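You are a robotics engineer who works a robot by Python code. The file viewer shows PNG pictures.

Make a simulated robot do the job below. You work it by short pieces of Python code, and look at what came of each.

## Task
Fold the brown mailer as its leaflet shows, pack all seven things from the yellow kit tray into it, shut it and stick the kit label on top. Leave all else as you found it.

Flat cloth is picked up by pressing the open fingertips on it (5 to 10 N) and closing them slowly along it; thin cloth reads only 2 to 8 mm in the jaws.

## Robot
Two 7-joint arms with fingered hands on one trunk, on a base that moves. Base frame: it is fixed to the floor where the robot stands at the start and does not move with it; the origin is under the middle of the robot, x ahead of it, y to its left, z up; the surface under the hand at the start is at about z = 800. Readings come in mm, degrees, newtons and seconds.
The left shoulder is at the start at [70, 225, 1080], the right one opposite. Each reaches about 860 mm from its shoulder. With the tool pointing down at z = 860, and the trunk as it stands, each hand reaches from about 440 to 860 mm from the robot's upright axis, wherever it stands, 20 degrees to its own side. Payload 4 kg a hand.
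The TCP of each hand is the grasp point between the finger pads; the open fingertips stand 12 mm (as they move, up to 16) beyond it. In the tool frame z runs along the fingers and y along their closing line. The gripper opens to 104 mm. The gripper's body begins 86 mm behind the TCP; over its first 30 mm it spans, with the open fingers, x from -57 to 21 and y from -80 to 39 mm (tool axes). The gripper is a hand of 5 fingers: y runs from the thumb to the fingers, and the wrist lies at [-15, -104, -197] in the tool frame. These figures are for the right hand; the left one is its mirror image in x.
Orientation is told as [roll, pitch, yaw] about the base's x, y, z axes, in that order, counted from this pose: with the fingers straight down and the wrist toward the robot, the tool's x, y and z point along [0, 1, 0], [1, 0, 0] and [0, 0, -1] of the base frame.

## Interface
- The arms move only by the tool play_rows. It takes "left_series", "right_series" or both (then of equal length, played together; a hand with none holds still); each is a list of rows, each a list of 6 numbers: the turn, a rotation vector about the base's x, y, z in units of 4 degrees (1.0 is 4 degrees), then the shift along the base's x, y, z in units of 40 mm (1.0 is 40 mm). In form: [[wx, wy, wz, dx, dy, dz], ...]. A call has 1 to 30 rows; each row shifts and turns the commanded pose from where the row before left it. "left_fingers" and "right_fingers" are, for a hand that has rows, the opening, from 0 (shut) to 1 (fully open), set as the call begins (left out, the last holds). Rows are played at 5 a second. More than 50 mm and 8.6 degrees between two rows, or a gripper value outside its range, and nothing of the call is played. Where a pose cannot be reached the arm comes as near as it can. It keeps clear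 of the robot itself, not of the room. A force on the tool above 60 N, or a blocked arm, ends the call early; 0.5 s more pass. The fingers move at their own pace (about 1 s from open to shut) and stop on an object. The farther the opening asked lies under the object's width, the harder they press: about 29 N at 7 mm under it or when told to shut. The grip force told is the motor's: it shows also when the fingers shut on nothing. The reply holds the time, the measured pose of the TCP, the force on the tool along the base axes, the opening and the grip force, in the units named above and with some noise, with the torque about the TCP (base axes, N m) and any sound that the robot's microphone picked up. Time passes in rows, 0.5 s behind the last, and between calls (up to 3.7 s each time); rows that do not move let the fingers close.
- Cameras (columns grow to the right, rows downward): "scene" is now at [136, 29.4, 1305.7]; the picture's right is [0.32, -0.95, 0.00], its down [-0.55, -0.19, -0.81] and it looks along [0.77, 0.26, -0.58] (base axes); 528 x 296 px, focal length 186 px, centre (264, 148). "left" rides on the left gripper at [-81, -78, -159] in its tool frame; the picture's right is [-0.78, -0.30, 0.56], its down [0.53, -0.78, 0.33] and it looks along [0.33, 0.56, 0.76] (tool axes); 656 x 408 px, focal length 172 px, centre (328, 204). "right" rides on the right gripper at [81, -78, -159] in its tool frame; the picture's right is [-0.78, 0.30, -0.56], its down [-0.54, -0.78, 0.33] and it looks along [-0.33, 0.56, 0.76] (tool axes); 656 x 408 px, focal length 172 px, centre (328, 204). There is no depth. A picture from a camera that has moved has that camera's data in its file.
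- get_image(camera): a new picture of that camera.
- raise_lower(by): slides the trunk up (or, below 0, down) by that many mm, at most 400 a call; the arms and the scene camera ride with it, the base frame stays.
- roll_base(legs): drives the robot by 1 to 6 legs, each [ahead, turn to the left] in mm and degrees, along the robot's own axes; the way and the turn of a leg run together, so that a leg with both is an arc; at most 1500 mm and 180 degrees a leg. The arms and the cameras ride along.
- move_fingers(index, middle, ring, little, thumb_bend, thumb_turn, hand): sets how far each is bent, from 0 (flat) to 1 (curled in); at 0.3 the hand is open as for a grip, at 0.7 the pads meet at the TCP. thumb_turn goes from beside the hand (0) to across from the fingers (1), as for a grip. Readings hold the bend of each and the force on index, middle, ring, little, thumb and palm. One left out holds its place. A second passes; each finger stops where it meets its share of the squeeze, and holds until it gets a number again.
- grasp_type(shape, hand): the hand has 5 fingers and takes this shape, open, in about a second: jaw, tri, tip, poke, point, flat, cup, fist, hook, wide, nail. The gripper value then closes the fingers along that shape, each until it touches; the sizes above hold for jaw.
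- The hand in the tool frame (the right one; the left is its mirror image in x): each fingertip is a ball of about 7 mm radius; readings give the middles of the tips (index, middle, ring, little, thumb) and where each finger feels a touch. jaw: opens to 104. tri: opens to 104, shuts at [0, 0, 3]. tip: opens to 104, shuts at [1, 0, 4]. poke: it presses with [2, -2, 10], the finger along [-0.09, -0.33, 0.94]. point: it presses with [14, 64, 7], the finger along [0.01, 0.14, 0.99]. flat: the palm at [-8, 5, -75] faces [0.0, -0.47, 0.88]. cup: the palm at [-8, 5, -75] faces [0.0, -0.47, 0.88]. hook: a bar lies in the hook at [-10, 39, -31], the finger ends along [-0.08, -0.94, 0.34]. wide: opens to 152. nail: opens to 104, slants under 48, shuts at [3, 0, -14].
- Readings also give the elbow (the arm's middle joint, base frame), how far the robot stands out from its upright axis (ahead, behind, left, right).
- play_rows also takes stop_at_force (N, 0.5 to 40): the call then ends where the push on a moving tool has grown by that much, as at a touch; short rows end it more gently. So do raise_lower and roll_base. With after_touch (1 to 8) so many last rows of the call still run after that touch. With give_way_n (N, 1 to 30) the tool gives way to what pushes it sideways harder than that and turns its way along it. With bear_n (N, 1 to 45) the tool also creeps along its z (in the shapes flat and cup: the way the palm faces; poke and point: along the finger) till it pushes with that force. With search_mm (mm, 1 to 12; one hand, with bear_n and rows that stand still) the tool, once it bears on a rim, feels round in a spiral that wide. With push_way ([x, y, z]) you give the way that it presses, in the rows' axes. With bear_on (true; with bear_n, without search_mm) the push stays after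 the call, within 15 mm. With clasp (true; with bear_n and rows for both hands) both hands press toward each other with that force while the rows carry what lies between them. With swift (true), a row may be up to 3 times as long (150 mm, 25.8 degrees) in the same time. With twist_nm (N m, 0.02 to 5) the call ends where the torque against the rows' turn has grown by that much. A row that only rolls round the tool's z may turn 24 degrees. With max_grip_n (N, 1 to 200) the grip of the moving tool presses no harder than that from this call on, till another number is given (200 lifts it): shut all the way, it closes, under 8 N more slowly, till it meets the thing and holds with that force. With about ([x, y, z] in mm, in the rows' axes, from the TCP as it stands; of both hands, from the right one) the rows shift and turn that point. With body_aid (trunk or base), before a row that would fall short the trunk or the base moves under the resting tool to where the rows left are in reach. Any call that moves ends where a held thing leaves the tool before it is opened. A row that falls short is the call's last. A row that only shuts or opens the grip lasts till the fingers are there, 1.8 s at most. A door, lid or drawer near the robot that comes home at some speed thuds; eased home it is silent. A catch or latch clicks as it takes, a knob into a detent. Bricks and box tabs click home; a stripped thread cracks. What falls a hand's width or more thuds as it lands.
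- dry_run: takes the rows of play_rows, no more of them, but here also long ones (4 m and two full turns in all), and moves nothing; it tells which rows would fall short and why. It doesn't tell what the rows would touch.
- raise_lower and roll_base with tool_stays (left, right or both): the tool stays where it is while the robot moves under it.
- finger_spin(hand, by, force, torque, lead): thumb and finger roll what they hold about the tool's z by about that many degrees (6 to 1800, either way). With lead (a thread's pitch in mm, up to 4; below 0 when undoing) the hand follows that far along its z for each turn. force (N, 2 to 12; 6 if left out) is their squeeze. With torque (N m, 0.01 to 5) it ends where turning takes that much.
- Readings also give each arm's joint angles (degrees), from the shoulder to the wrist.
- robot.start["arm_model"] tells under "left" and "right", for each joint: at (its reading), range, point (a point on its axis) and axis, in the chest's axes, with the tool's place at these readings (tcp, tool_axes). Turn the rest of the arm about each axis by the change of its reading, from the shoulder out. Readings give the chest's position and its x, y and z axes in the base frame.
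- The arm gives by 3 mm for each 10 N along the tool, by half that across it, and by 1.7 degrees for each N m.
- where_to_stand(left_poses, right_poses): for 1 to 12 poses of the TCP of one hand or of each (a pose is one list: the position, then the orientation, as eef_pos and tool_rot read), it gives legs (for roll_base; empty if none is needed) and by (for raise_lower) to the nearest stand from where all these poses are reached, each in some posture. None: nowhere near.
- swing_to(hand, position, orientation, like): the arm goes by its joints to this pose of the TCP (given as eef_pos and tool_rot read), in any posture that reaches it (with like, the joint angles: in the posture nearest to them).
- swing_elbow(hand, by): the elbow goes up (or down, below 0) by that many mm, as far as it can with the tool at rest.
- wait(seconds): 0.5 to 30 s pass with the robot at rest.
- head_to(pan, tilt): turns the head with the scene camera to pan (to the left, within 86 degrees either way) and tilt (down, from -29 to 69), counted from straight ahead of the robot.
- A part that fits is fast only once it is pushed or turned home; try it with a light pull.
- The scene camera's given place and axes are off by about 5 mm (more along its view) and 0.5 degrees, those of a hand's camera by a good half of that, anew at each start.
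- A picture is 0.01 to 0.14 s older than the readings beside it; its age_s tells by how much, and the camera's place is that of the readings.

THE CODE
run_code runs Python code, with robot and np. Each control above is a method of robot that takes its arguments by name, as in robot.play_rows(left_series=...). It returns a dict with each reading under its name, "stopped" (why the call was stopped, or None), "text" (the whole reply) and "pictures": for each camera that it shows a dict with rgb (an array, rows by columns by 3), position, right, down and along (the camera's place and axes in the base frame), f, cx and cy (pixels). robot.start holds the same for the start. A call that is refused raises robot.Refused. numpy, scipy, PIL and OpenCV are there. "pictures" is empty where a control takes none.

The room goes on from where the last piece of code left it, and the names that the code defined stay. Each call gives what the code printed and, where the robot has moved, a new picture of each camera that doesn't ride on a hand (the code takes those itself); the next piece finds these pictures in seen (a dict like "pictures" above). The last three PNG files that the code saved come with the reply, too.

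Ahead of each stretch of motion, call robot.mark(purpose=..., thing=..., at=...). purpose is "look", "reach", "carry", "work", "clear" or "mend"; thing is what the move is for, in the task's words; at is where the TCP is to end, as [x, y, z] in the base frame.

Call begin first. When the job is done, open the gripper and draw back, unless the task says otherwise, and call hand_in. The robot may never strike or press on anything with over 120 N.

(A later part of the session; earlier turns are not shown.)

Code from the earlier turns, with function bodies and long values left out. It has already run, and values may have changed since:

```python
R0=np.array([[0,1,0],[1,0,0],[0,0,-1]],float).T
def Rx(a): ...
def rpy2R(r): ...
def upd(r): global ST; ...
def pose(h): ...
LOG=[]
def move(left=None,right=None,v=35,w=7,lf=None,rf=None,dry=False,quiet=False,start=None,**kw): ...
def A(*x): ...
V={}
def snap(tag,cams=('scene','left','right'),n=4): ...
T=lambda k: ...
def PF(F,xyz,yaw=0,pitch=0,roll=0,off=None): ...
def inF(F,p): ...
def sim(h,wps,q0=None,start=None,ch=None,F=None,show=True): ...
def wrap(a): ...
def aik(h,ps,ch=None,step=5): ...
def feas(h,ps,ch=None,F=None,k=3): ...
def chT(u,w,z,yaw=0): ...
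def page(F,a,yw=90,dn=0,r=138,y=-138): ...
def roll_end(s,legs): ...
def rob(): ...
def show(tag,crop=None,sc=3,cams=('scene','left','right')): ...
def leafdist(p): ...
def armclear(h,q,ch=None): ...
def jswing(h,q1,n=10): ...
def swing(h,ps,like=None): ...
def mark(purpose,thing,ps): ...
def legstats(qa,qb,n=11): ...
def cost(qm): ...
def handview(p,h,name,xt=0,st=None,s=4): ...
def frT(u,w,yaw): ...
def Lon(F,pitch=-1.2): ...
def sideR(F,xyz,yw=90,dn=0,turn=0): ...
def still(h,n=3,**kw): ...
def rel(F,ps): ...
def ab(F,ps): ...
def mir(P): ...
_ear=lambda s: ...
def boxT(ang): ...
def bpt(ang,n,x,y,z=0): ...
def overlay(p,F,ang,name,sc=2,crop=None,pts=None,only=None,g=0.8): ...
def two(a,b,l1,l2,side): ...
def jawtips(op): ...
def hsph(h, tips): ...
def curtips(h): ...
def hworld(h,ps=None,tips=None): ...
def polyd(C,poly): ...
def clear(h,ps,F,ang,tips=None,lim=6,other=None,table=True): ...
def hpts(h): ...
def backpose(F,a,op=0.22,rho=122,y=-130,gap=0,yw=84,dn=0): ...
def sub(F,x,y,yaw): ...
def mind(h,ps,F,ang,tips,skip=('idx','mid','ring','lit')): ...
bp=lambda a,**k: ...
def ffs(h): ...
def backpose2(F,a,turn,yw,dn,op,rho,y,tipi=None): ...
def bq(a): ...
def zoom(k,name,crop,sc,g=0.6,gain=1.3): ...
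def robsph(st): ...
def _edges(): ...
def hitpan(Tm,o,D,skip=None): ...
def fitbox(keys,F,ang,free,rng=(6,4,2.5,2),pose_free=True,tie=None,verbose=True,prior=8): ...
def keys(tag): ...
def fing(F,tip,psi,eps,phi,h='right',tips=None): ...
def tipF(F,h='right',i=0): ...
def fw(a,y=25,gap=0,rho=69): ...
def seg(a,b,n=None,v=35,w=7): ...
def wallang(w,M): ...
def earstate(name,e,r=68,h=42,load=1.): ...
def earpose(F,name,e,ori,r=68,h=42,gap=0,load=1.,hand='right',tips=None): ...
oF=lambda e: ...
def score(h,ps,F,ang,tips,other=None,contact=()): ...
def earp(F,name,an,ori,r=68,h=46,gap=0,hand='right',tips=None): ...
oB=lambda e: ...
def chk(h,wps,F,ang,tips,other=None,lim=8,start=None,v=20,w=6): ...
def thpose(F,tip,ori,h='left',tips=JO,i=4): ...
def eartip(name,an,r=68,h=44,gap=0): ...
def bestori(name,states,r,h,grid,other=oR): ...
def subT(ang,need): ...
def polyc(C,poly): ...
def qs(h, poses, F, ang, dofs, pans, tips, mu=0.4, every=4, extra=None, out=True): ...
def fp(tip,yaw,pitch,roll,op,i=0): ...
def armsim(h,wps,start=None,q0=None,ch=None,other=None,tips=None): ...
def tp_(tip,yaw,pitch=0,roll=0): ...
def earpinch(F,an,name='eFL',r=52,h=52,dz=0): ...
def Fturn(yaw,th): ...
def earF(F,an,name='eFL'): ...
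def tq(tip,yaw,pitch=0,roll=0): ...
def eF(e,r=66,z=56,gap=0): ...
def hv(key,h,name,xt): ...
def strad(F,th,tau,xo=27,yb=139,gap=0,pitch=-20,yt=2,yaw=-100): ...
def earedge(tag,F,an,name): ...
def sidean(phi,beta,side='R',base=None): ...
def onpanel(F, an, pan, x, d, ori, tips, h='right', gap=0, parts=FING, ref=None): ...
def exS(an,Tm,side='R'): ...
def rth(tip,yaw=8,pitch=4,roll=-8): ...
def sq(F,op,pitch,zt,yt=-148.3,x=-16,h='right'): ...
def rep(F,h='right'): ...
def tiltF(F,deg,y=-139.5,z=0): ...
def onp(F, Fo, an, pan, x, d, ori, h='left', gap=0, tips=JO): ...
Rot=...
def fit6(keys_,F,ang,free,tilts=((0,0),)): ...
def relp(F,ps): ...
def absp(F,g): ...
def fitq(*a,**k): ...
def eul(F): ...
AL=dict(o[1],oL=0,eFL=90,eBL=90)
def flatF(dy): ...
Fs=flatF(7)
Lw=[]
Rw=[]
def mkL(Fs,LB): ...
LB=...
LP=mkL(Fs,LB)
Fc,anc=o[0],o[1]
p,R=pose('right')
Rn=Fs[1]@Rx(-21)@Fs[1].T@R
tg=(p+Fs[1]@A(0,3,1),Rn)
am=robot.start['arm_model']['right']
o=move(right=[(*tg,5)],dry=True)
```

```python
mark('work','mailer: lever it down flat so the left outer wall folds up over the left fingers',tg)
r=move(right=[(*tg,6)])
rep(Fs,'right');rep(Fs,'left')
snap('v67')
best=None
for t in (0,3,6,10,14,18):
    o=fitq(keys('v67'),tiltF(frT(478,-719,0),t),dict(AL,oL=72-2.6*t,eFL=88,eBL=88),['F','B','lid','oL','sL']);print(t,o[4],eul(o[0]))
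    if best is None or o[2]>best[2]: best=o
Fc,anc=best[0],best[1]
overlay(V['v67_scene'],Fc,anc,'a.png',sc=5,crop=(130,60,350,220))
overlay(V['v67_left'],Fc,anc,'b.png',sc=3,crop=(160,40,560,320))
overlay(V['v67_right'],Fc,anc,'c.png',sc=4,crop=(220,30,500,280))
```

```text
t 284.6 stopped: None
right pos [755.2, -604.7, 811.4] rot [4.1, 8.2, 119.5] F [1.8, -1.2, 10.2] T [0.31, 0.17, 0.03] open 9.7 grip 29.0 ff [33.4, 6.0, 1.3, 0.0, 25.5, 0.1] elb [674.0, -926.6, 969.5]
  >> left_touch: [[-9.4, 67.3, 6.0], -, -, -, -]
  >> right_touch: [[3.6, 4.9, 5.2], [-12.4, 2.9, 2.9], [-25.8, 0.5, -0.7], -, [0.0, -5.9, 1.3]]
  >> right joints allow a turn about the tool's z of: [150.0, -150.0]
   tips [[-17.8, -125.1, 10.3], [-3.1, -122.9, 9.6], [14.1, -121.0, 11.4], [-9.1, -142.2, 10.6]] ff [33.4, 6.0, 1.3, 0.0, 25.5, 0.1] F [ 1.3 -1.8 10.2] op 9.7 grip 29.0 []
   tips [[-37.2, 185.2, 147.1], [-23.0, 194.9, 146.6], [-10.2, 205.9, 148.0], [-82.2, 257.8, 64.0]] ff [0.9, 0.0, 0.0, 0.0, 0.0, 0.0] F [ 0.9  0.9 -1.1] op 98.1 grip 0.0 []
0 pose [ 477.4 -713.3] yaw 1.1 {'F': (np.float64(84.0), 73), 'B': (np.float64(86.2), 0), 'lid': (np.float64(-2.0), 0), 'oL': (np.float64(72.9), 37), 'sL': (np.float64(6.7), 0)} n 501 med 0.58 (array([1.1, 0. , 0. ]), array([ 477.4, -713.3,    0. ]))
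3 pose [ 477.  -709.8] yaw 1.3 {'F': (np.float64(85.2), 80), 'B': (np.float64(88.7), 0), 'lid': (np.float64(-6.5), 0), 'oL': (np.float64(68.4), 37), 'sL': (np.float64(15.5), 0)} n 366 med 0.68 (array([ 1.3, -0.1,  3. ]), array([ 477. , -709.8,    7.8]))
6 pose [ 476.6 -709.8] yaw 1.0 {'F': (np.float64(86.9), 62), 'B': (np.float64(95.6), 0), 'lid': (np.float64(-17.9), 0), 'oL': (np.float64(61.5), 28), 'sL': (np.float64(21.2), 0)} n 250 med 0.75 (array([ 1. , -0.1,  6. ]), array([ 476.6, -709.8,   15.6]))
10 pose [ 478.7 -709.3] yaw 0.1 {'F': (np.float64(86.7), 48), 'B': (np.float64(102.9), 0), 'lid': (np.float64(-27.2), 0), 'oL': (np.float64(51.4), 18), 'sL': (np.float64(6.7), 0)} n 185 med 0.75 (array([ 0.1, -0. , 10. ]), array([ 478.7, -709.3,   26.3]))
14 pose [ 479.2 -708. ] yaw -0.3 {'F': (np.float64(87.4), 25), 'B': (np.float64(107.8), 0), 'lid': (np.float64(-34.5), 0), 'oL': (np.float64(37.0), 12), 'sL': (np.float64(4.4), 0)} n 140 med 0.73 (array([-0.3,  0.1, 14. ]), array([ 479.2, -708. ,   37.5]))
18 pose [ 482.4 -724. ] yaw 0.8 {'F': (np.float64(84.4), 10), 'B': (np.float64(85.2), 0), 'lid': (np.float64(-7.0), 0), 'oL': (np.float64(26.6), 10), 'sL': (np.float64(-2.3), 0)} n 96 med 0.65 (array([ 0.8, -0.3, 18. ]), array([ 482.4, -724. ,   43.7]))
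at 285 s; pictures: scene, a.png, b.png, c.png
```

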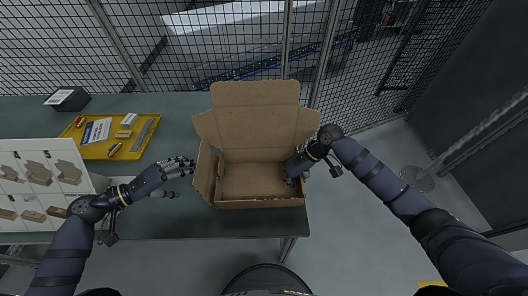

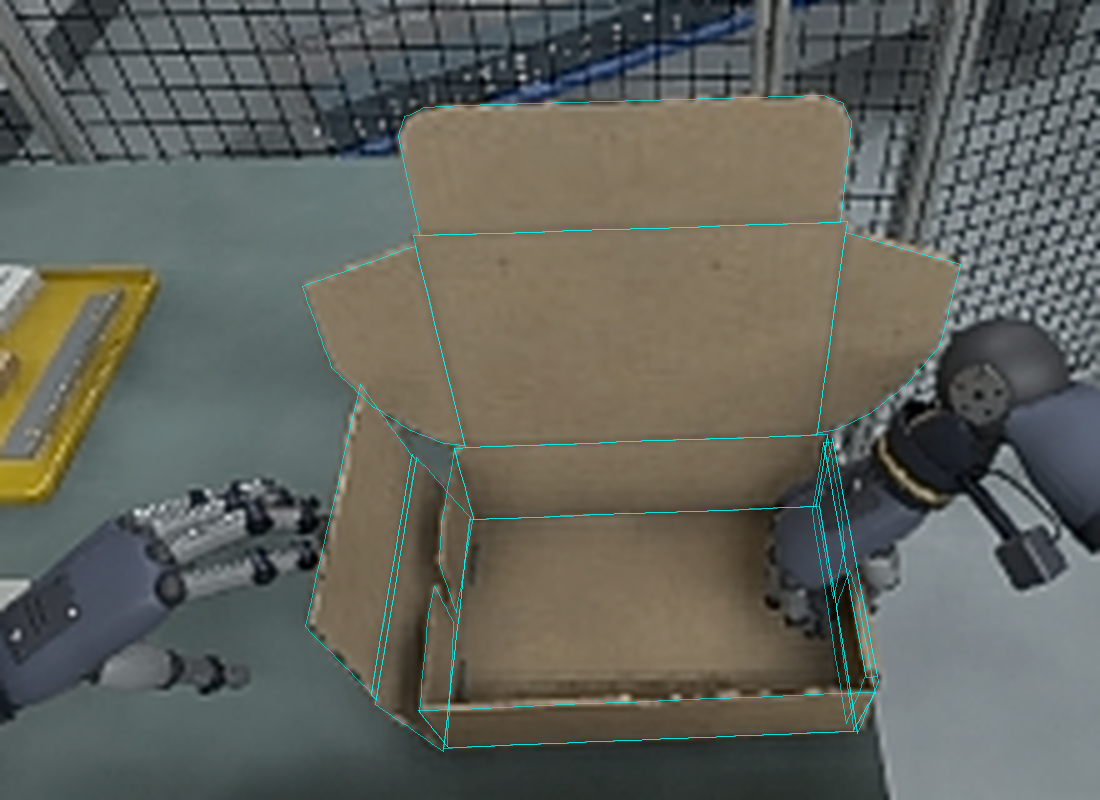

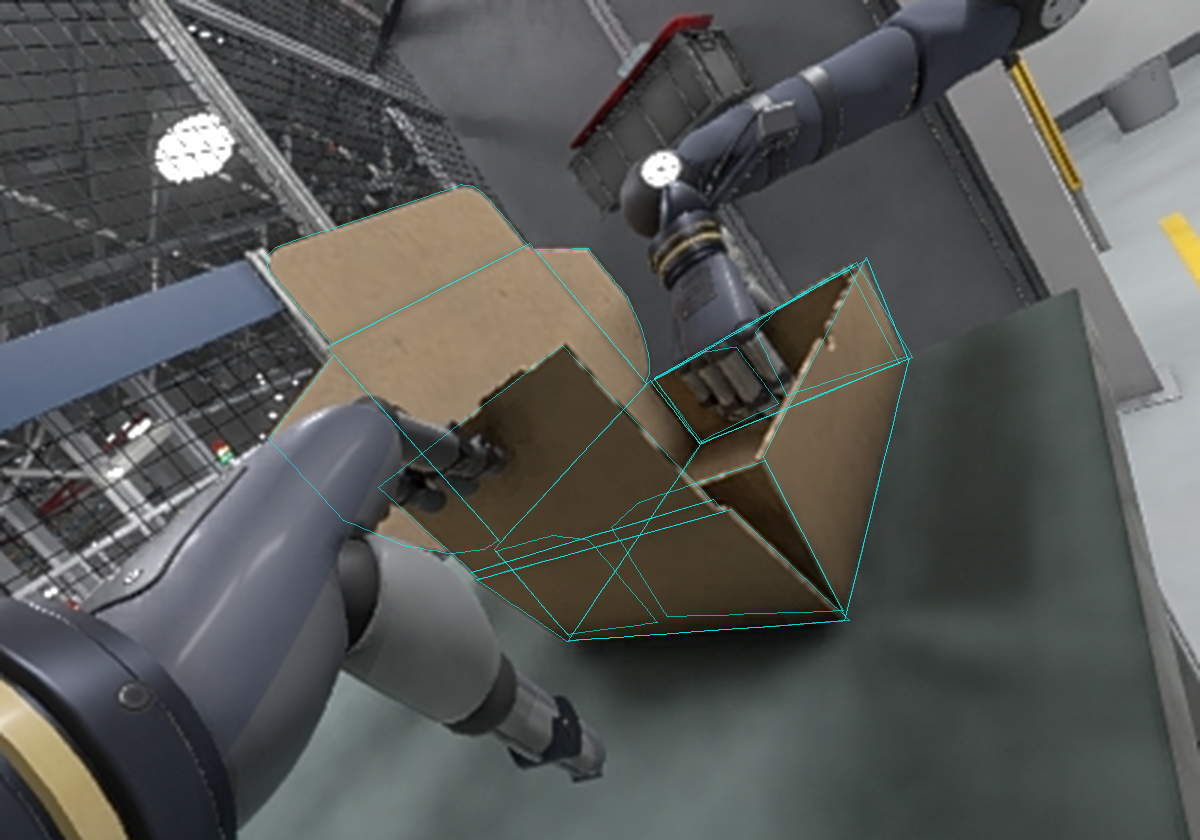

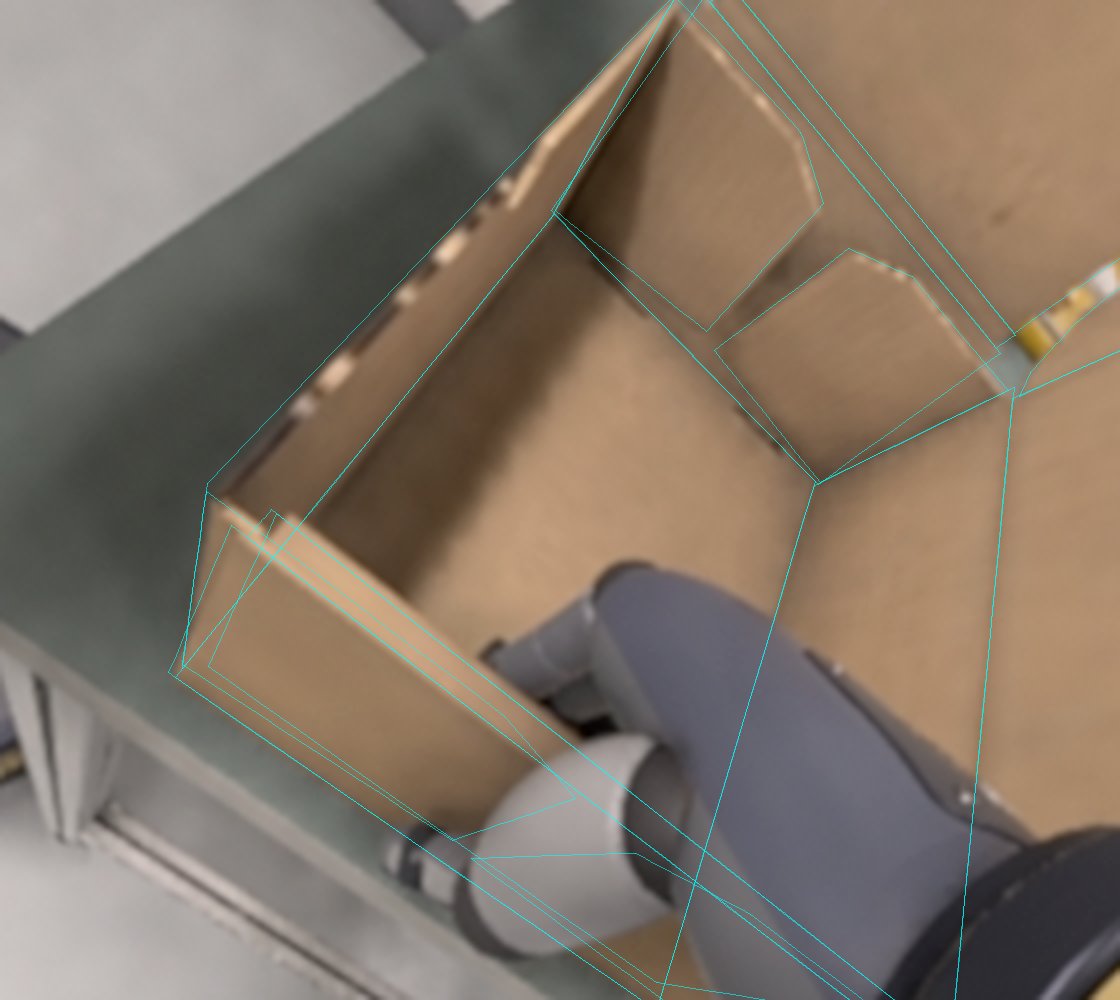

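```python
Fs=frT(477.4,-713.3,1.1);AL=dict(AL,F=84.5,B=86.2,lid=-2,eFL=90,eBL=90)
Fo=frT(481.8,-755.8,1.0)
print(type(LOG),len(LOG))
for e in LOG[-22:-6]:
    try:
        R=rpy2R(e['right_tool_rot']);p=A(*e['right_eef_pos'])
        th=inF(Fo,p+R@np.array(e['right_fingertips'][4]));md=inF(Fo,p+R@np.array(e['right_fingertips'][1]))
        print(e['time'],np.round(inF(Fo,p)),np.round(Rot.from_matrix(Fo[1].T@R@R0.T).as_euler('ZYX',degrees=True)),'op',e['right_opening'],'th',np.round(th),'mid',np.round(md),e['right_finger forces'],np.round(Fo[1].T@A(*e['right_contact_force']),1))
    except Exception as ex: print(ex,type(e))
```

```text
<class 'list'> 106
224.7 [-98. -81. 106.] [ 11.   6. -10.] op 97.5 th [-155.  -92.  110.] mid [-38. -82.  98.] [0.0, 0.0, 0.1, 0.1, 0.1, 0.0] [-0.6  0.1  0.4]
228.4 [-98. -81. 106.] [ 11.   6. -10.] op 97.5 th [-155.  -92.  111.] mid [-38. -82.  98.] [0.1, 0.0, 0.0, 0.0, 0.0, 0.0] [-0.5 -0.8  0.2]
229.2 [-98. -81. 106.] [ 11.   6. -10.] op 97.5 th [-156.  -92.  111.] mid [-38. -82.  98.] [0.0, 0.0, 0.1, 0.0, 0.0, 0.0] [ 0.2 -0.4  0.1]
232.2 [-47. -65.  62.] [ 8.  4. -8.] op 96.9 th [-106.  -74.   66.] mid [ 13. -68.  55.] [0.0, 0.1, 0.0, 0.0, 1.3, 0.0] [-0.5  0.8  0.9]
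238.8 [ -68. -290.  -91.] [ 58. -55.   0.] op 96.8 th [ -85. -318. -141.] mid [ -39. -263.  -45.] [0.0, 0.0, 0.0, 0.0, 0.0, 0.0] [ 0.4  0.4 -0.2]
245.6 [ -28. -233.  106.] [ 85. -44.  -1.] op 97.6 th [ -33. -275.   64.] mid [ -13. -189.  144.] [0.8, 0.0, 0.1, 0.0, 0.1, 0.1] [-0.7 -0.4 -0.5]
249.9 [ -14. -159.  113.] [ 91. -38.   0.] op 97.5 th [ -13. -205.   76.] mid [  -4. -110.  146.] [0.0, 2.3, 0.0, 0.1, 0.0, 0.0] [-0.8 -2.6  0.8]
254.2 [ -16. -128.   70.] [ 90. -25.   0.] op 97.5 th [ -16. -181.   45.] mid [ -5. -74.  92.] [1.0, 2.4, 0.0, 0.1, 0.0, 0.1] [ 0.1 -1.2  3.5]
255.9 [ -16. -125.   64.] [ 90. -25.   0.] op 73.7 th [ -15. -157.   44.] mid [ -5. -79.  81.] [2.4, 0.5, 0.3, 0.1, 0.1, 0.0] [0.2 2.3 2.1]
256.9 [ -15. -117.   57.] [ 91. -23.  -0.] op 67.4 th [ -15. -155.   37.] mid [ -5. -80.  68.] [1.5, 1.1, 0.0, 0.0, 0.0, 0.1] [-0.8  0.1  3.1]
258.2 [ -17. -121.   43.] [ 91. -17.   0.] op 51.1 th [ -16. -150.   32.] mid [ -5. -86.  49.] [1.4, 1.4, 0.1, 0.1, 3.8, 0.0] [-0.5 -1.9  3.9]
259.6 [ -16. -129.   36.] [90. -7. -0.] op 33.3 th [ -16. -150.   31.] mid [  -5. -107.   36.] [2.4, 1.0, 0.0, 0.0, 11.3, 0.1] [ 0.2 -7.4  1.7]
260.9 [ -16. -134.   34.] [91. -2.  0.] op 19.4 th [ -16. -148.   32.] mid [  -6. -120.   32.] [2.4, 0.8, 0.0, 0.0, 11.0, 0.1] [ 0.1 -8.   2.6]
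262.6 [ -15. -137.   33.] [90. -0. -0.] op 9.6 th [ -15. -146.   32.] mid [  -4. -127.   30.] [9.7, 4.8, 0.9, 0.2, 24.6, 0.0] [-0.7 -8.8  1.8]
264.0 [ -15. -137.   31.] [90. -0. -1.] op 10.4 th [ -14. -147.   30.] mid [  -4. -127.   28.] [13.0, 6.3, 2.1, 0.3, 31.0, 0.1] [-2.  -9.3 22.4]
265.5 [ -14. -137.   22.] [ 91. -11.   0.] op 13.1 th [ -14. -146.   18.] mid [  -3. -126.   21.] [1.0, 0.1, 0.5, 7.8, 9.5, 0.0] [-0.9 -0.6 11.1]
at 285 s; pictures: none, as the robot has not moved
```

```python
LB=[(90,0,(-64,-42,0),-14,290),(91,35,(-77,-38,0),-8,290),(91,65,(-86,-32,0),-5,290),(91,95,(-90,-25,0),-5,288)]
LP=mkL(Fs,LB)
armsim('left',LP)
p,R=pose('right');R1=(p+A(0,0,-3),R)
Lw=[(*LP[0],3),(*LP[1],4),(*LP[2],3),(*LP[3],3)]
mark('work','left inner wall of the mailer: roll it over the ears',LP[-1])
r=move(left=Lw,right=[(*R1,2),(*R1,11)])
rep(Fs,'right');rep(Fs,'left')
snap('v68')
o=fitq(keys('v68'),Fs,sidean(91,95,'L',AL),['F','B','lid','oL','iL']);print(o[4],eul(o[0]))
Fc,anc=o[0],o[1]
overlay(V['v68_scene'],Fc,anc,'a.png',sc=5,crop=(130,60,350,220))
overlay(V['v68_left'],Fc,anc,'b.png',sc=3,crop=(160,60,560,380))
overlay(V['v68_right'],Fc,anc,'c.png',sc=4,crop=(220,0,520,250))
```

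```text
left err 0/0 q [-18.  36.  13. 116. 110. -60. -71.] elb [  40. -307.  153.] wr [ 347. -331.  192.] leaf 57 oth 999
left err 0/0 q [ -3.  40.  -1. 110. 108. -67. -70.] elb [ 110. -297.  154.] wr [ 410. -360.  203.] leaf 58 oth 999
left err 0/0 q [  8.  39. -11. 105. 104. -73. -69.] elb [ 159. -302.  156.] wr [ 453. -390.  206.] leaf 69 oth 999
left err 0/0 q [ 13.  39. -18. 102.  98. -75. -69.] elb [ 181. -306.  159.] wr [ 471. -411.  203.] leaf 82 oth 999
t 287.6 stopped: None
left pos [648.5, -369.2, 867.4] rot [-0.2, -24.8, -66.4] F [-0.4, 0.1, 2.3] T [-0.09, -0.01, 0.05] open 96.6 grip 0.1 ff [0.5, 1.4, 0.0, 0.1, 0.1, 0.1] elb [287.5, -213.7, 959.0]
right pos [755.0, -604.4, 811.2] rot [4.3, 8.2, 119.4] F [2.8, -3.7, 14.8] T [0.31, 0.14, 0.01] open 9.8 grip 28.9 ff [33.8, 6.1, 1.1, 0.1, 27.9, 0.0] elb [670.0, -923.1, 971.0]
  >> left_touch: [[-5.6, 56.0, 8.3], [10.6, 56.1, 9.0], -, -, -]
  >> right_touch: [[2.5, 4.9, 5.0], [-12.4, 2.8, 3.0], [-26.7, -0.5, -0.5], -, [0.2, -7.5, 1.4]]
  >> left joints allow a turn about the tool's z of: [140.0, -140.0]
  >> right joints allow a turn about the tool's z of: [150.0, -150.0]
   tips [[-19.3, -127.4, 10.1], [-4.5, -125.9, 9.3], [12.7, -124.9, 11.1], [-11.6, -144.8, 10.4]] ff [33.8, 6.1, 1.1, 0.1, 27.9, 0.0] F [ 1.1 -4.5 14.8] op 9.8 grip 28.9 []
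   tips [[-23.5, 68.9, 89.1], [-6.5, 68.6, 89.3], [10.2, 70.4, 91.6], [-17.4, 178.0, 41.6]] ff [0.5, 1.4, 0.0, 0.1, 0.1, 0.1] F [-0.3  0.3  2.3] op 96.6 grip 0.1 []
pose [ 477.8 -712.3] yaw 0.9 {'F': (np.float64(83.8), 81), 'B': (np.float64(87.2), 0), 'lid': (np.float64(-3.4), 0), 'oL': (np.float64(91.8), 21), 'iL': (np.float64(36.5), 76)} n 424 med 0.54 (array([0.9, 0. , 0. ]), array([ 477.8, -712.3,    0. ]))
at 288 s; pictures: scene, a.png, b.png, c.png
```

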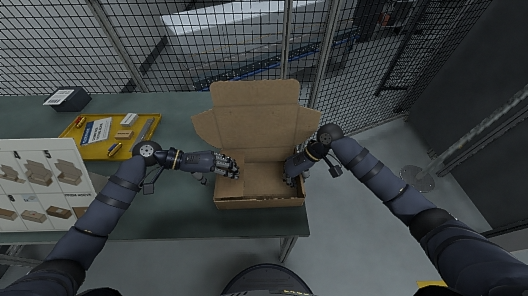

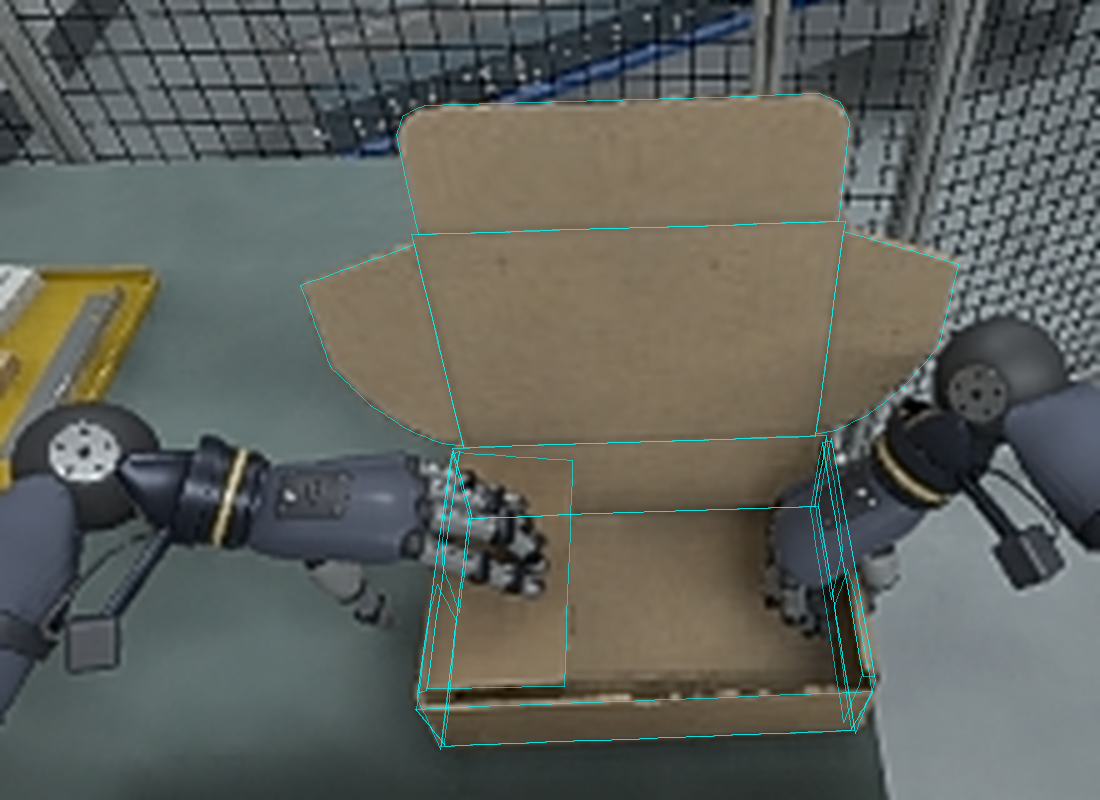

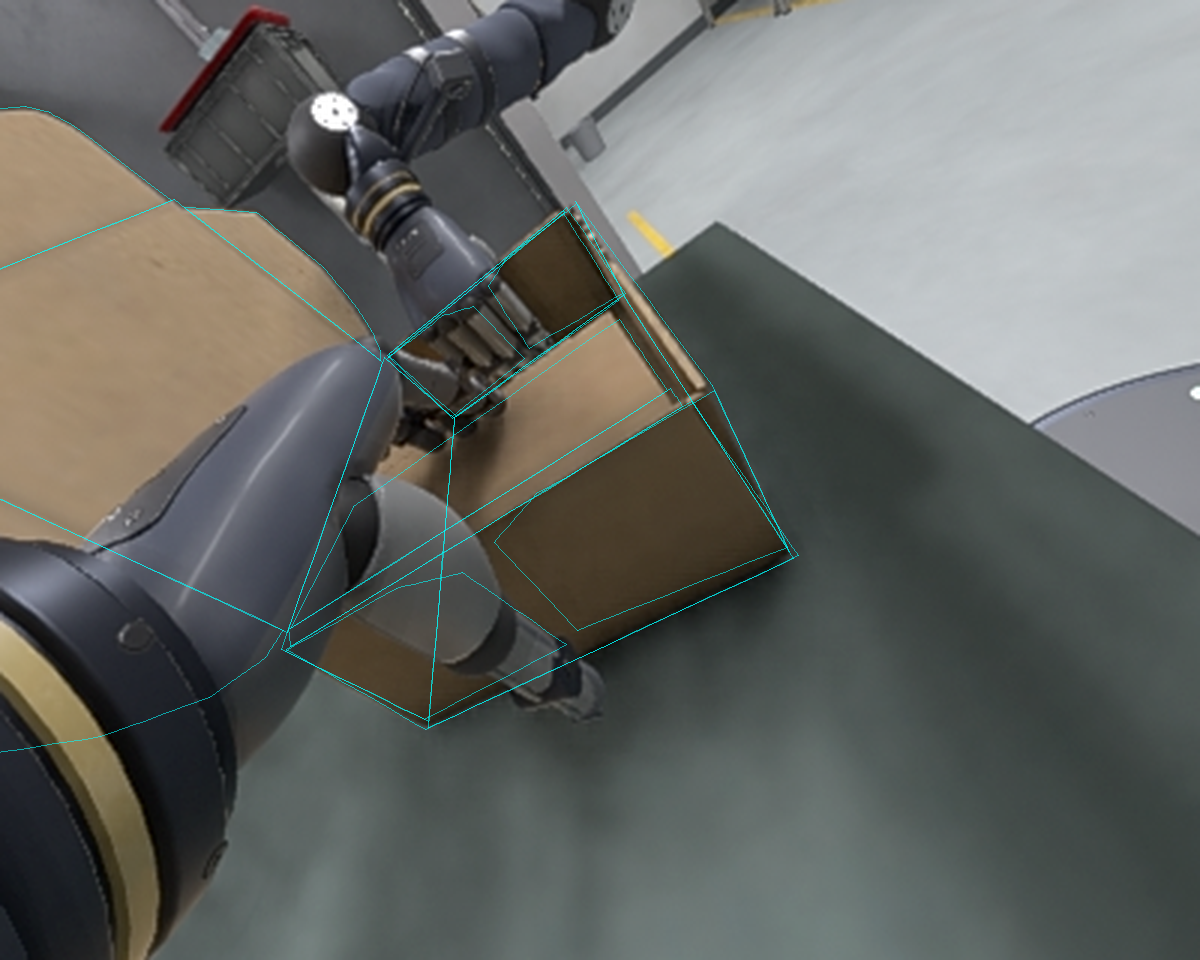

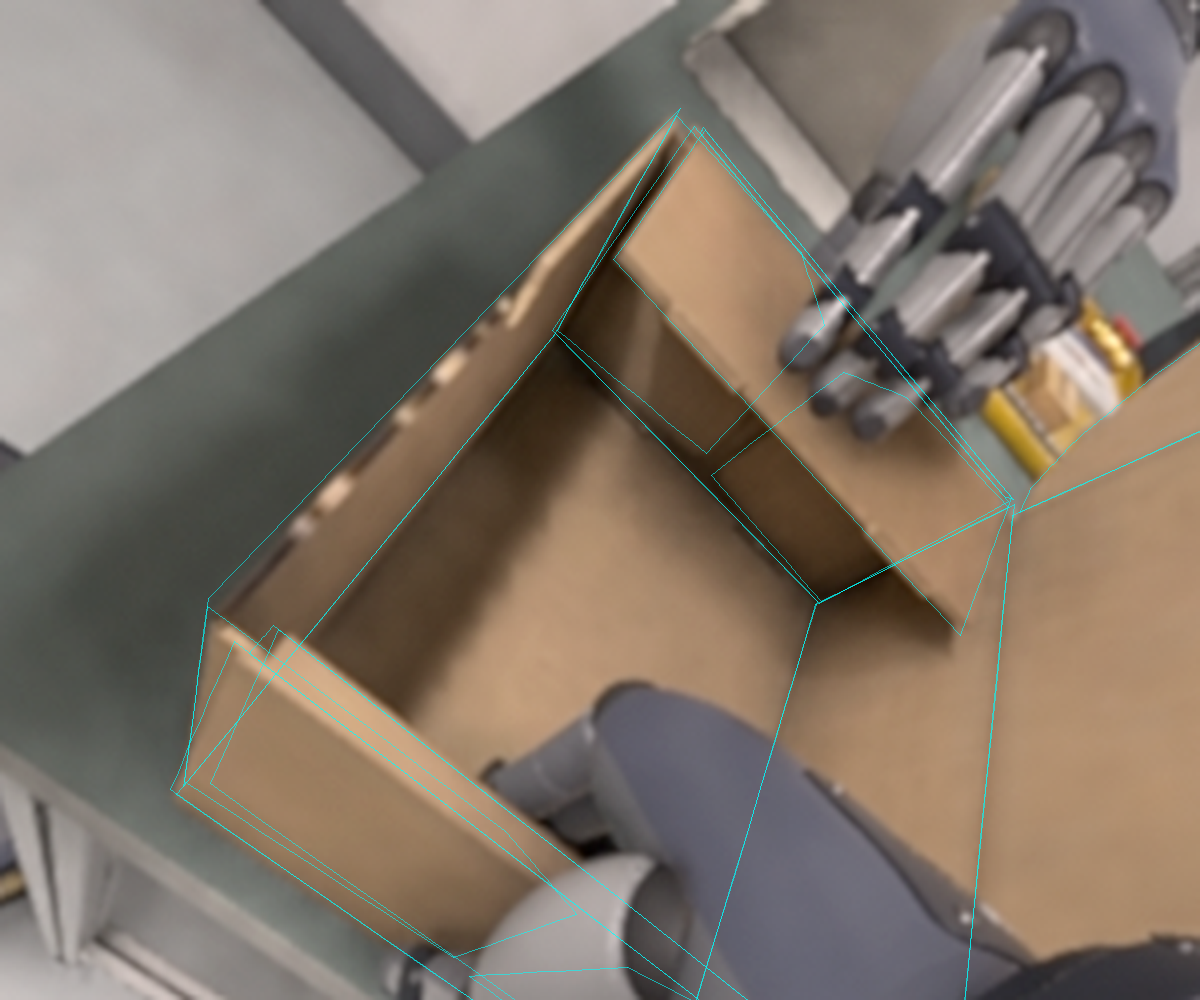

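```python
Fs=frT(477.8,-712.3,0.9)
steps=[(.66,-24,38,-156,5),(.51,-17,32,-151.5,4),(.35,-7,31,-150.5,4),(.2,-2,31,-148.5,4)]
mark('work','left inner wall of the mailer: roll it down against the ears',sq(Fs,.2,-2,31,-148.5,h='left'))
prev=pose('left')
for op,pt,zt,yt,n in steps:
    ps=sq(Fs,op,pt,zt,yt,h='left')
    r=move(left=[(*ps,n)],lf=op,quiet=True)
    print(ST['time'],np.round(inF(Fs,pose('left')[0]),1));rep(Fs,'left')
    if r['stopped'] or np.linalg.norm(ST['left_contact_force'])>16: break
rep(Fs,'right')
snap('v69')
o=fitq(keys('v69'),Fs,sidean(91,170,'L',AL),['F','B','lid','oL','iL']);print(o[4],eul(o[0]))
Fc,anc=o[0],o[1]
overlay(V['v69_scene'],Fc,anc,'a.png',sc=6,crop=(170,120,350,220))
overlay(V['v69_left'],Fc,anc,'b.png',sc=3,crop=(160,60,560,380))
zoom('v69_right','c.png',(280,0,520,200),5)
```

```text
289.7 [-16.2 120.   57.8]
   tips [[-21.8, 78.4, 71.6], [-4.5, 76.5, 72.9], [11.3, 81.4, 75.3], [-16.4, 151.8, 38.8]] ff [2.7, 0.2, 0.2, 0.1, 0.0, 0.1] F [-0.8 -1.4  2.5] op 72.8 grip 4.5 []
291.0 [-16.6 118.3  46.3]
   tips [[-22.2, 84.9, 53.0], [-5.9, 83.4, 53.0], [10.7, 82.3, 57.0], [-16.5, 144.9, 35.0]] ff [2.9, 0.3, 0.0, 0.1, 2.4, 0.1] F [-1.3  0.3  3.3] op 49.9 grip 4.5 []
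292.4 [-14.4 125.6  35.2]
   tips [[-21.0, 101.5, 33.6], [-4.3, 98.8, 35.7], [12.7, 91.6, 39.8], [-14.5, 144.1, 32.1]] ff [2.6, 0.0, 0.0, 0.1, 4.6, 0.0] F [-0.6  2.   2.1] op 37.2 grip 11.2 []
293.7 [-15.5 130.1  35.3]
   tips [[-21.2, 109.6, 32.4], [-4.6, 109.9, 33.2], [11.4, 105.3, 37.0], [-15.6, 143.9, 32.5]] ff [9.7, 3.8, 0.0, 0.1, 14.7, 0.0] F [2.3 2.9 3.1] op 24.9 grip 22.0 []
   tips [[-17.3, -128.1, 11.3], [-2.5, -127.0, 11.0], [14.8, -125.6, 12.4], [-10.7, -145.9, 12.8]] ff [37.6, 6.9, 0.9, 0.1, 28.4, 0.1] F [ 1.4 -3.  15.4] op 9.1 grip 29.3 []
pose [ 477.5 -713.1] yaw 1.2 {'F': (np.float64(84.5), 89), 'B': (np.float64(87.9), 0), 'lid': (np.float64(-3.4), 0), 'oL': (np.float64(88.8), 27), 'iL': (np.float64(65.7), 18)} n 343 med 0.59 (array([1.2, 0. , 0. ]), array([ 477.5, -713.1,    0. ]))
at 294 s; pictures: scene, a.png, b.png, c.png
```

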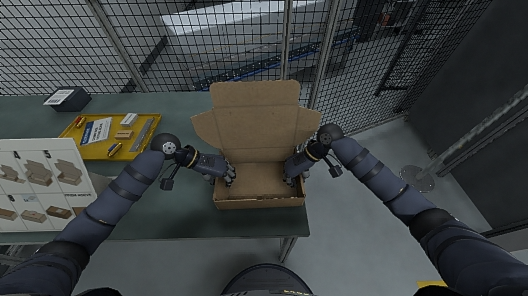

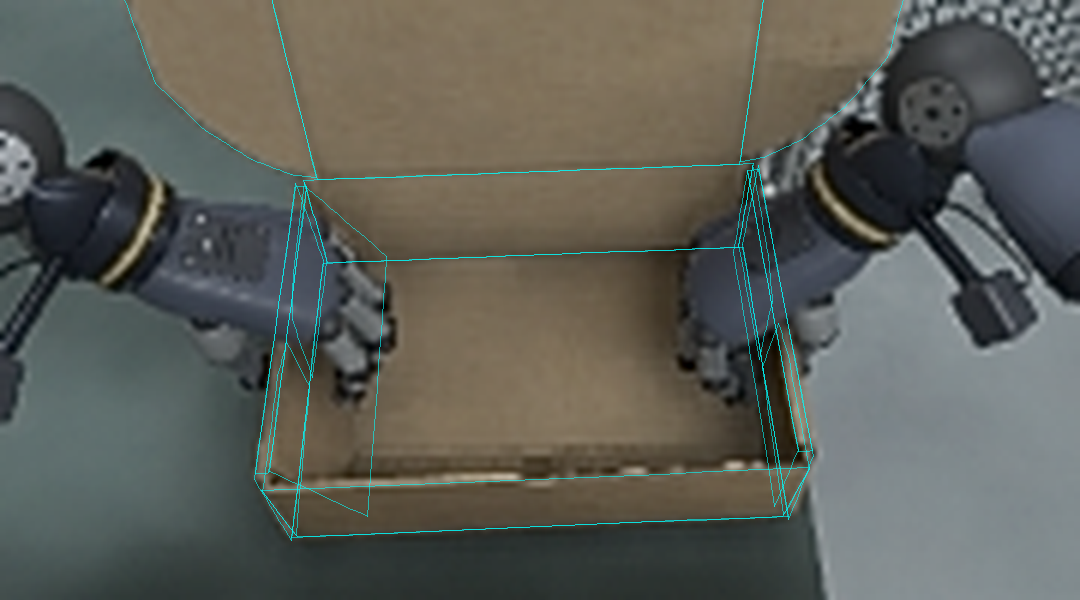

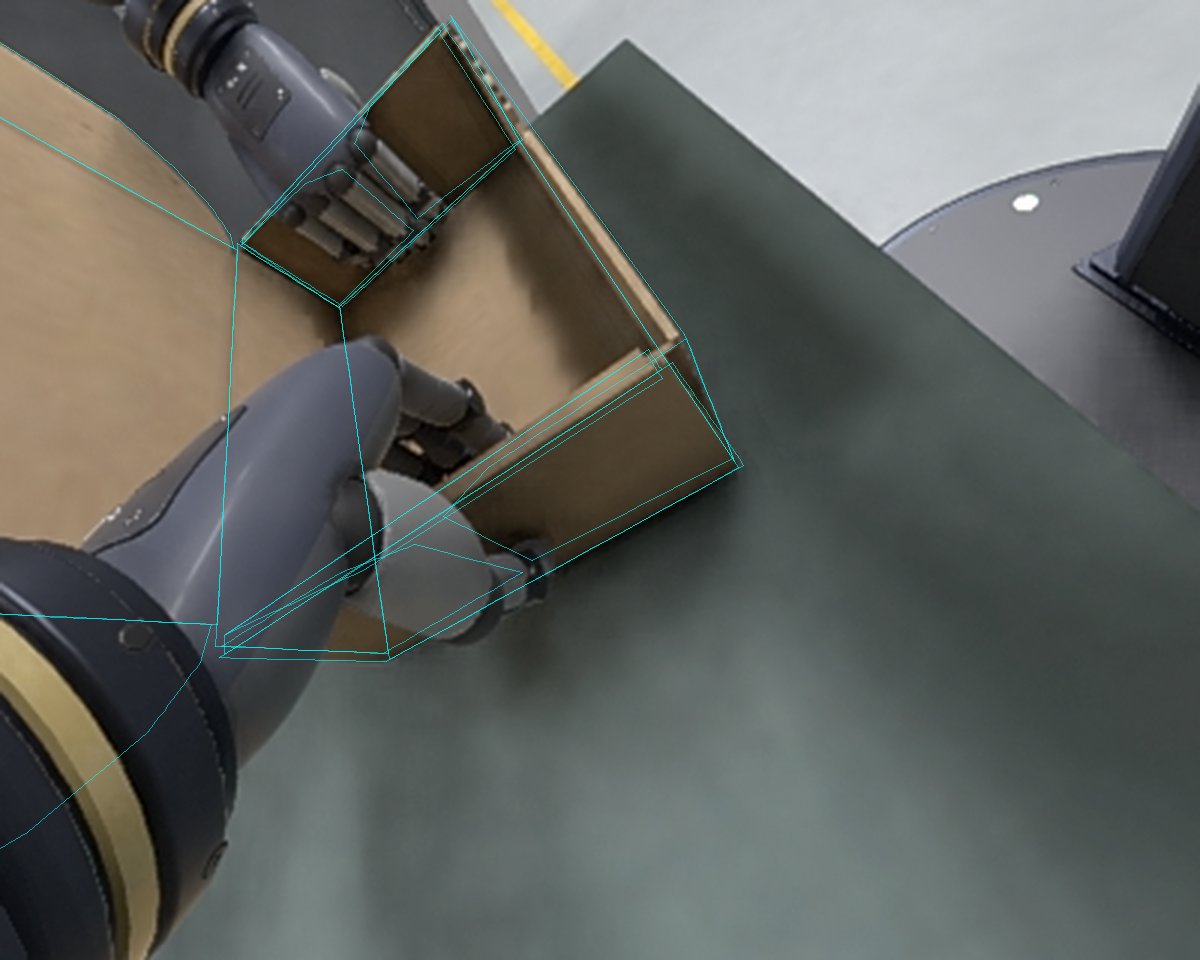

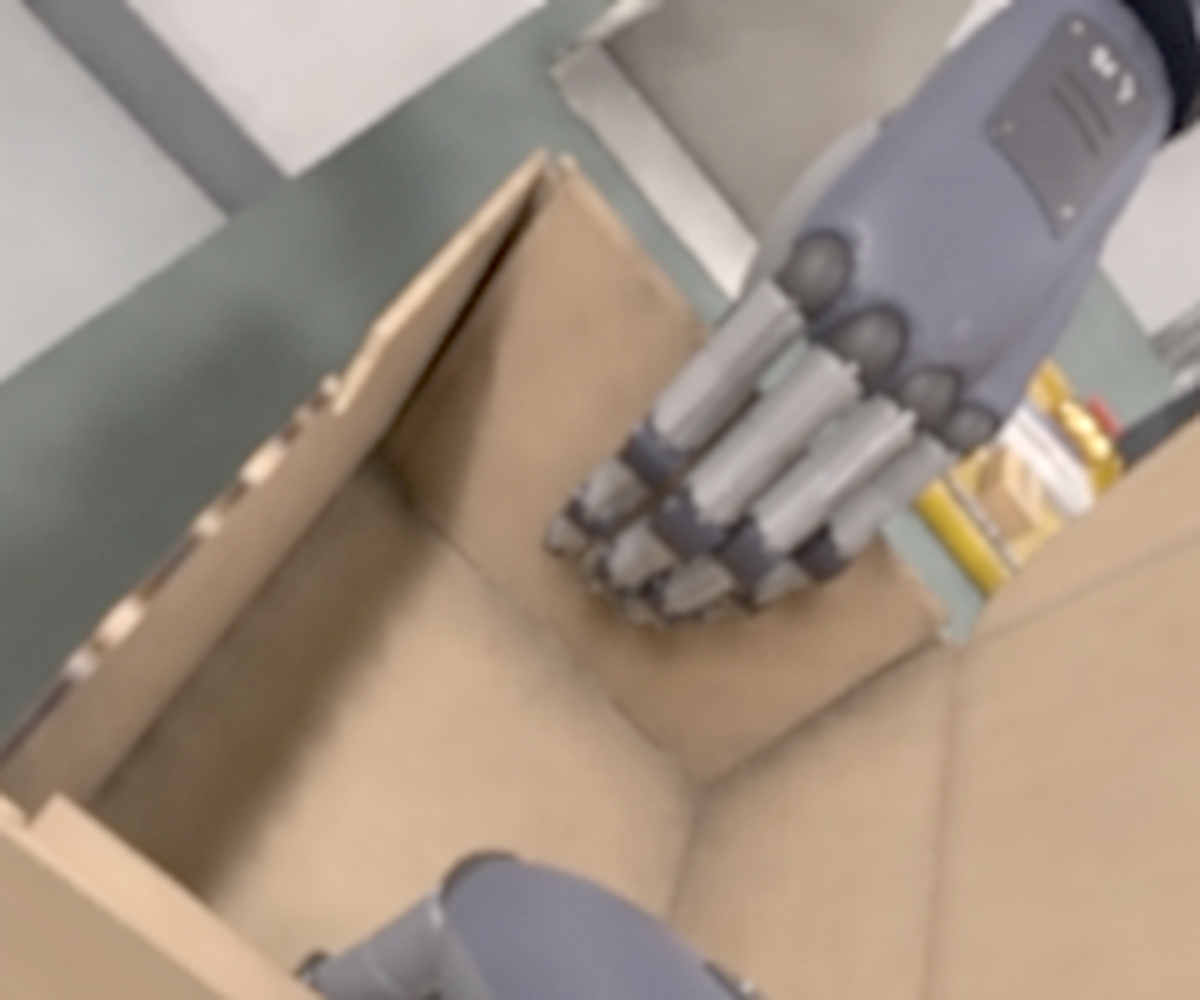

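```python
p,R=pose('left');q=inF(Fs,p)
ps=PF(Fs,(q[0],134,q[2]-2),-90,0,0)
r=move(left=[(*ps,4),(*ps,3)],lf=0,quiet=True)
print(ST['time'],np.round(inF(Fs,pose('left')[0]),1));rep(Fs,'left');rep(Fs,'right')
snap('v70')
zoom('v70_scene','a.png',(190,130,330,215),7)
zoom('v70_left','b.png',(260,100,440,250),6)
zoom('v70_right','c.png',(280,0,520,200),5)
```

```text
295.2 [-16.9 131.5  36.4]
   tips [[-22.1, 112.6, 33.7], [-6.4, 111.9, 34.1], [10.8, 112.4, 36.8], [-15.9, 143.2, 35.0]] ff [14.9, 7.8, 1.2, 0.0, 21.0, 0.0] F [-0.8 -2.2  4.5] op 21.4 grip 28.8 []
   tips [[-20.3, -129.5, 10.2], [-3.7, -127.0, 10.2], [13.5, -125.5, 11.7], [-13.3, -146.7, 11.1]] ff [40.6, 6.2, 0.6, 0.0, 29.5, 0.0] F [ 3.3 -2.7 14.3] op 9.0 grip 28.9 []
at 296 s; pictures: scene, a.png, b.png, c.png
```

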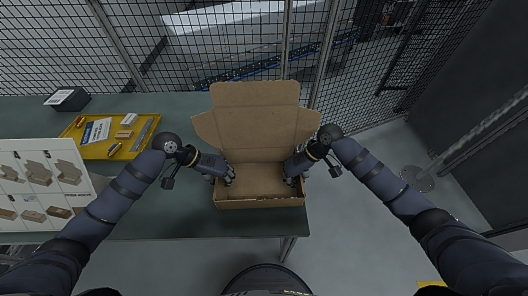

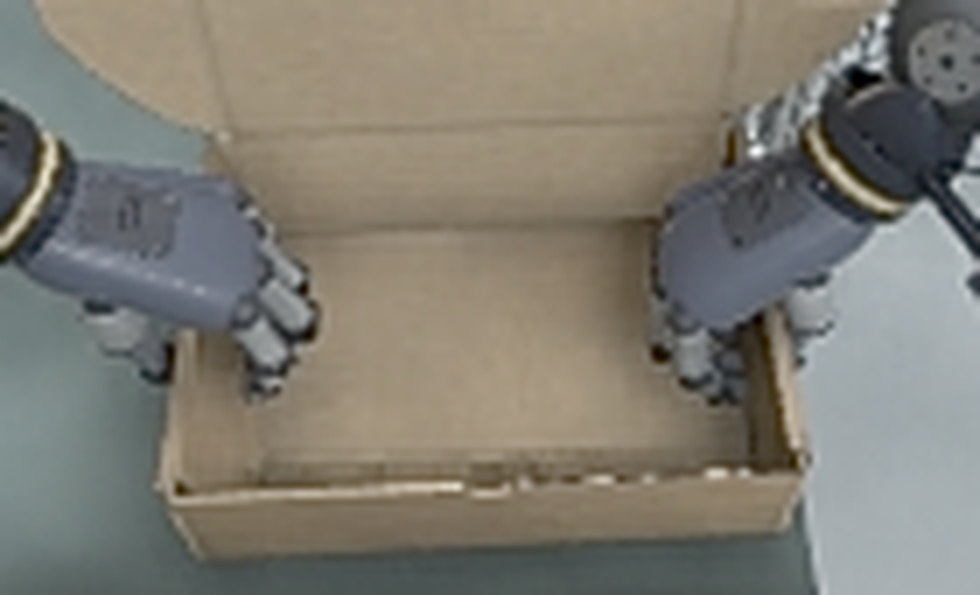

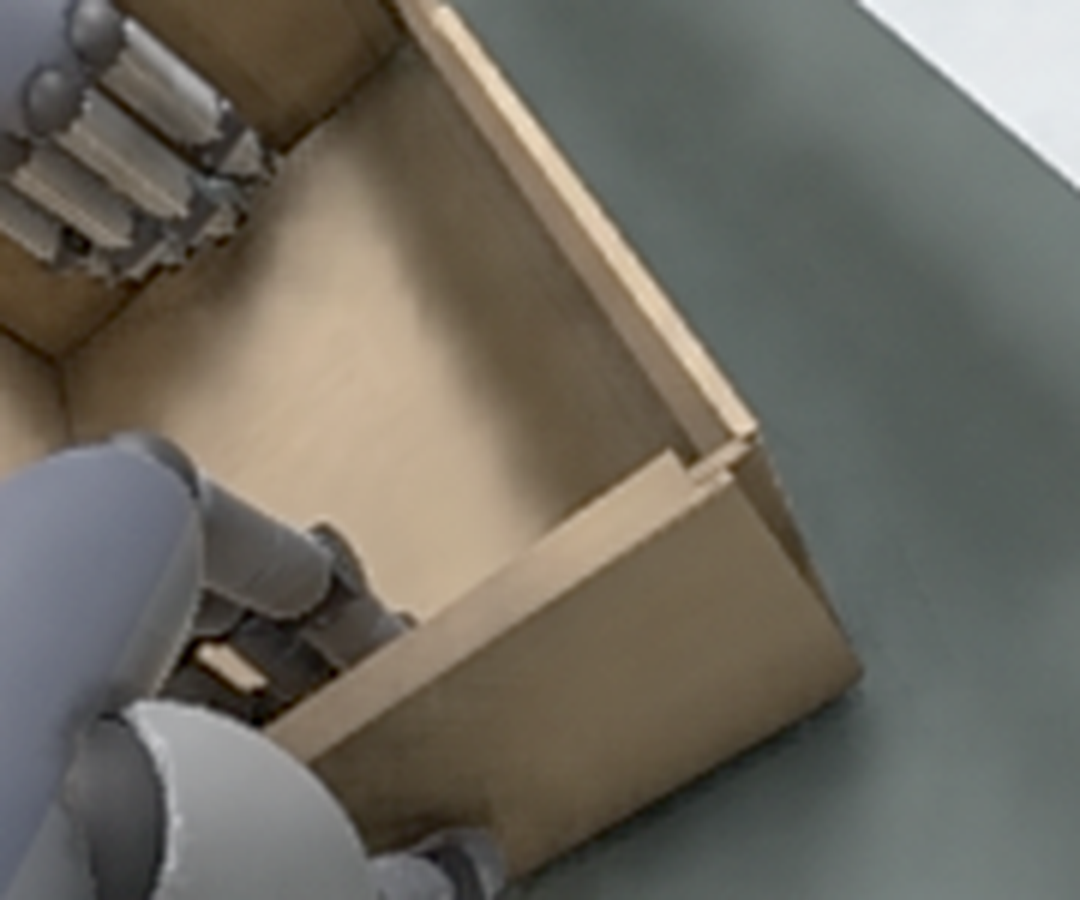

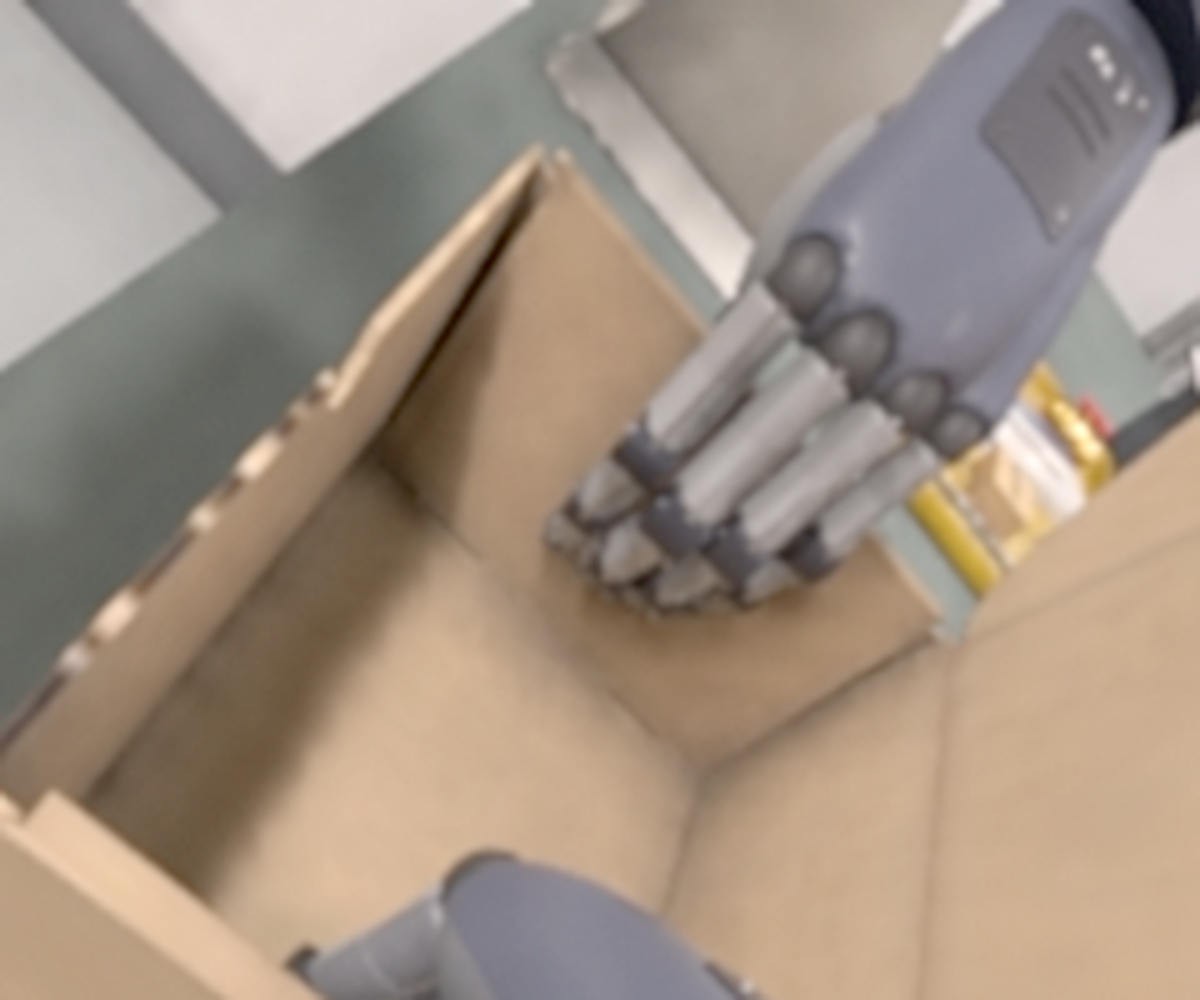

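```python
p,R=pose('left');q=inF(Fs,p)
ps=PF(Fs,(q[0],q[1],q[2]+2),-90,-13,0)
r=move(left=[(*ps,4),(*ps,2)],quiet=True)
print(ST['time'],np.round(inF(Fs,pose('left')[0]),1));rep(Fs,'left');rep(Fs,'right')
snap('v71')
zoom('v71_scene','a.png',(190,130,330,215),7)
zoom('v71_left','b.png',(260,100,440,250),6)
zoom('v71_right','c.png',(280,0,520,200),5)
```

```text
299.2 [-15.7 134.7  34.4]
   tips [[-21.9, 122.6, 33.3], [-5.2, 122.5, 35.1], [11.5, 121.6, 38.0], [-16.0, 141.6, 32.1]] ff [11.9, 4.5, 1.3, 3.6, 25.9, 0.1] F [1.8 4.8 0.6] op 10.4 grip 29.6 []
   tips [[-18.6, -129.0, 12.3], [-4.9, -127.1, 11.0], [12.7, -126.7, 10.8], [-12.9, -147.4, 12.2]] ff [26.8, 8.5, 3.3, 0.1, 29.4, 0.1] F [-0.8 -3.5 14.6] op 9.1 grip 28.8 []
at 299 s; pictures: scene, a.png, b.png, c.png
```

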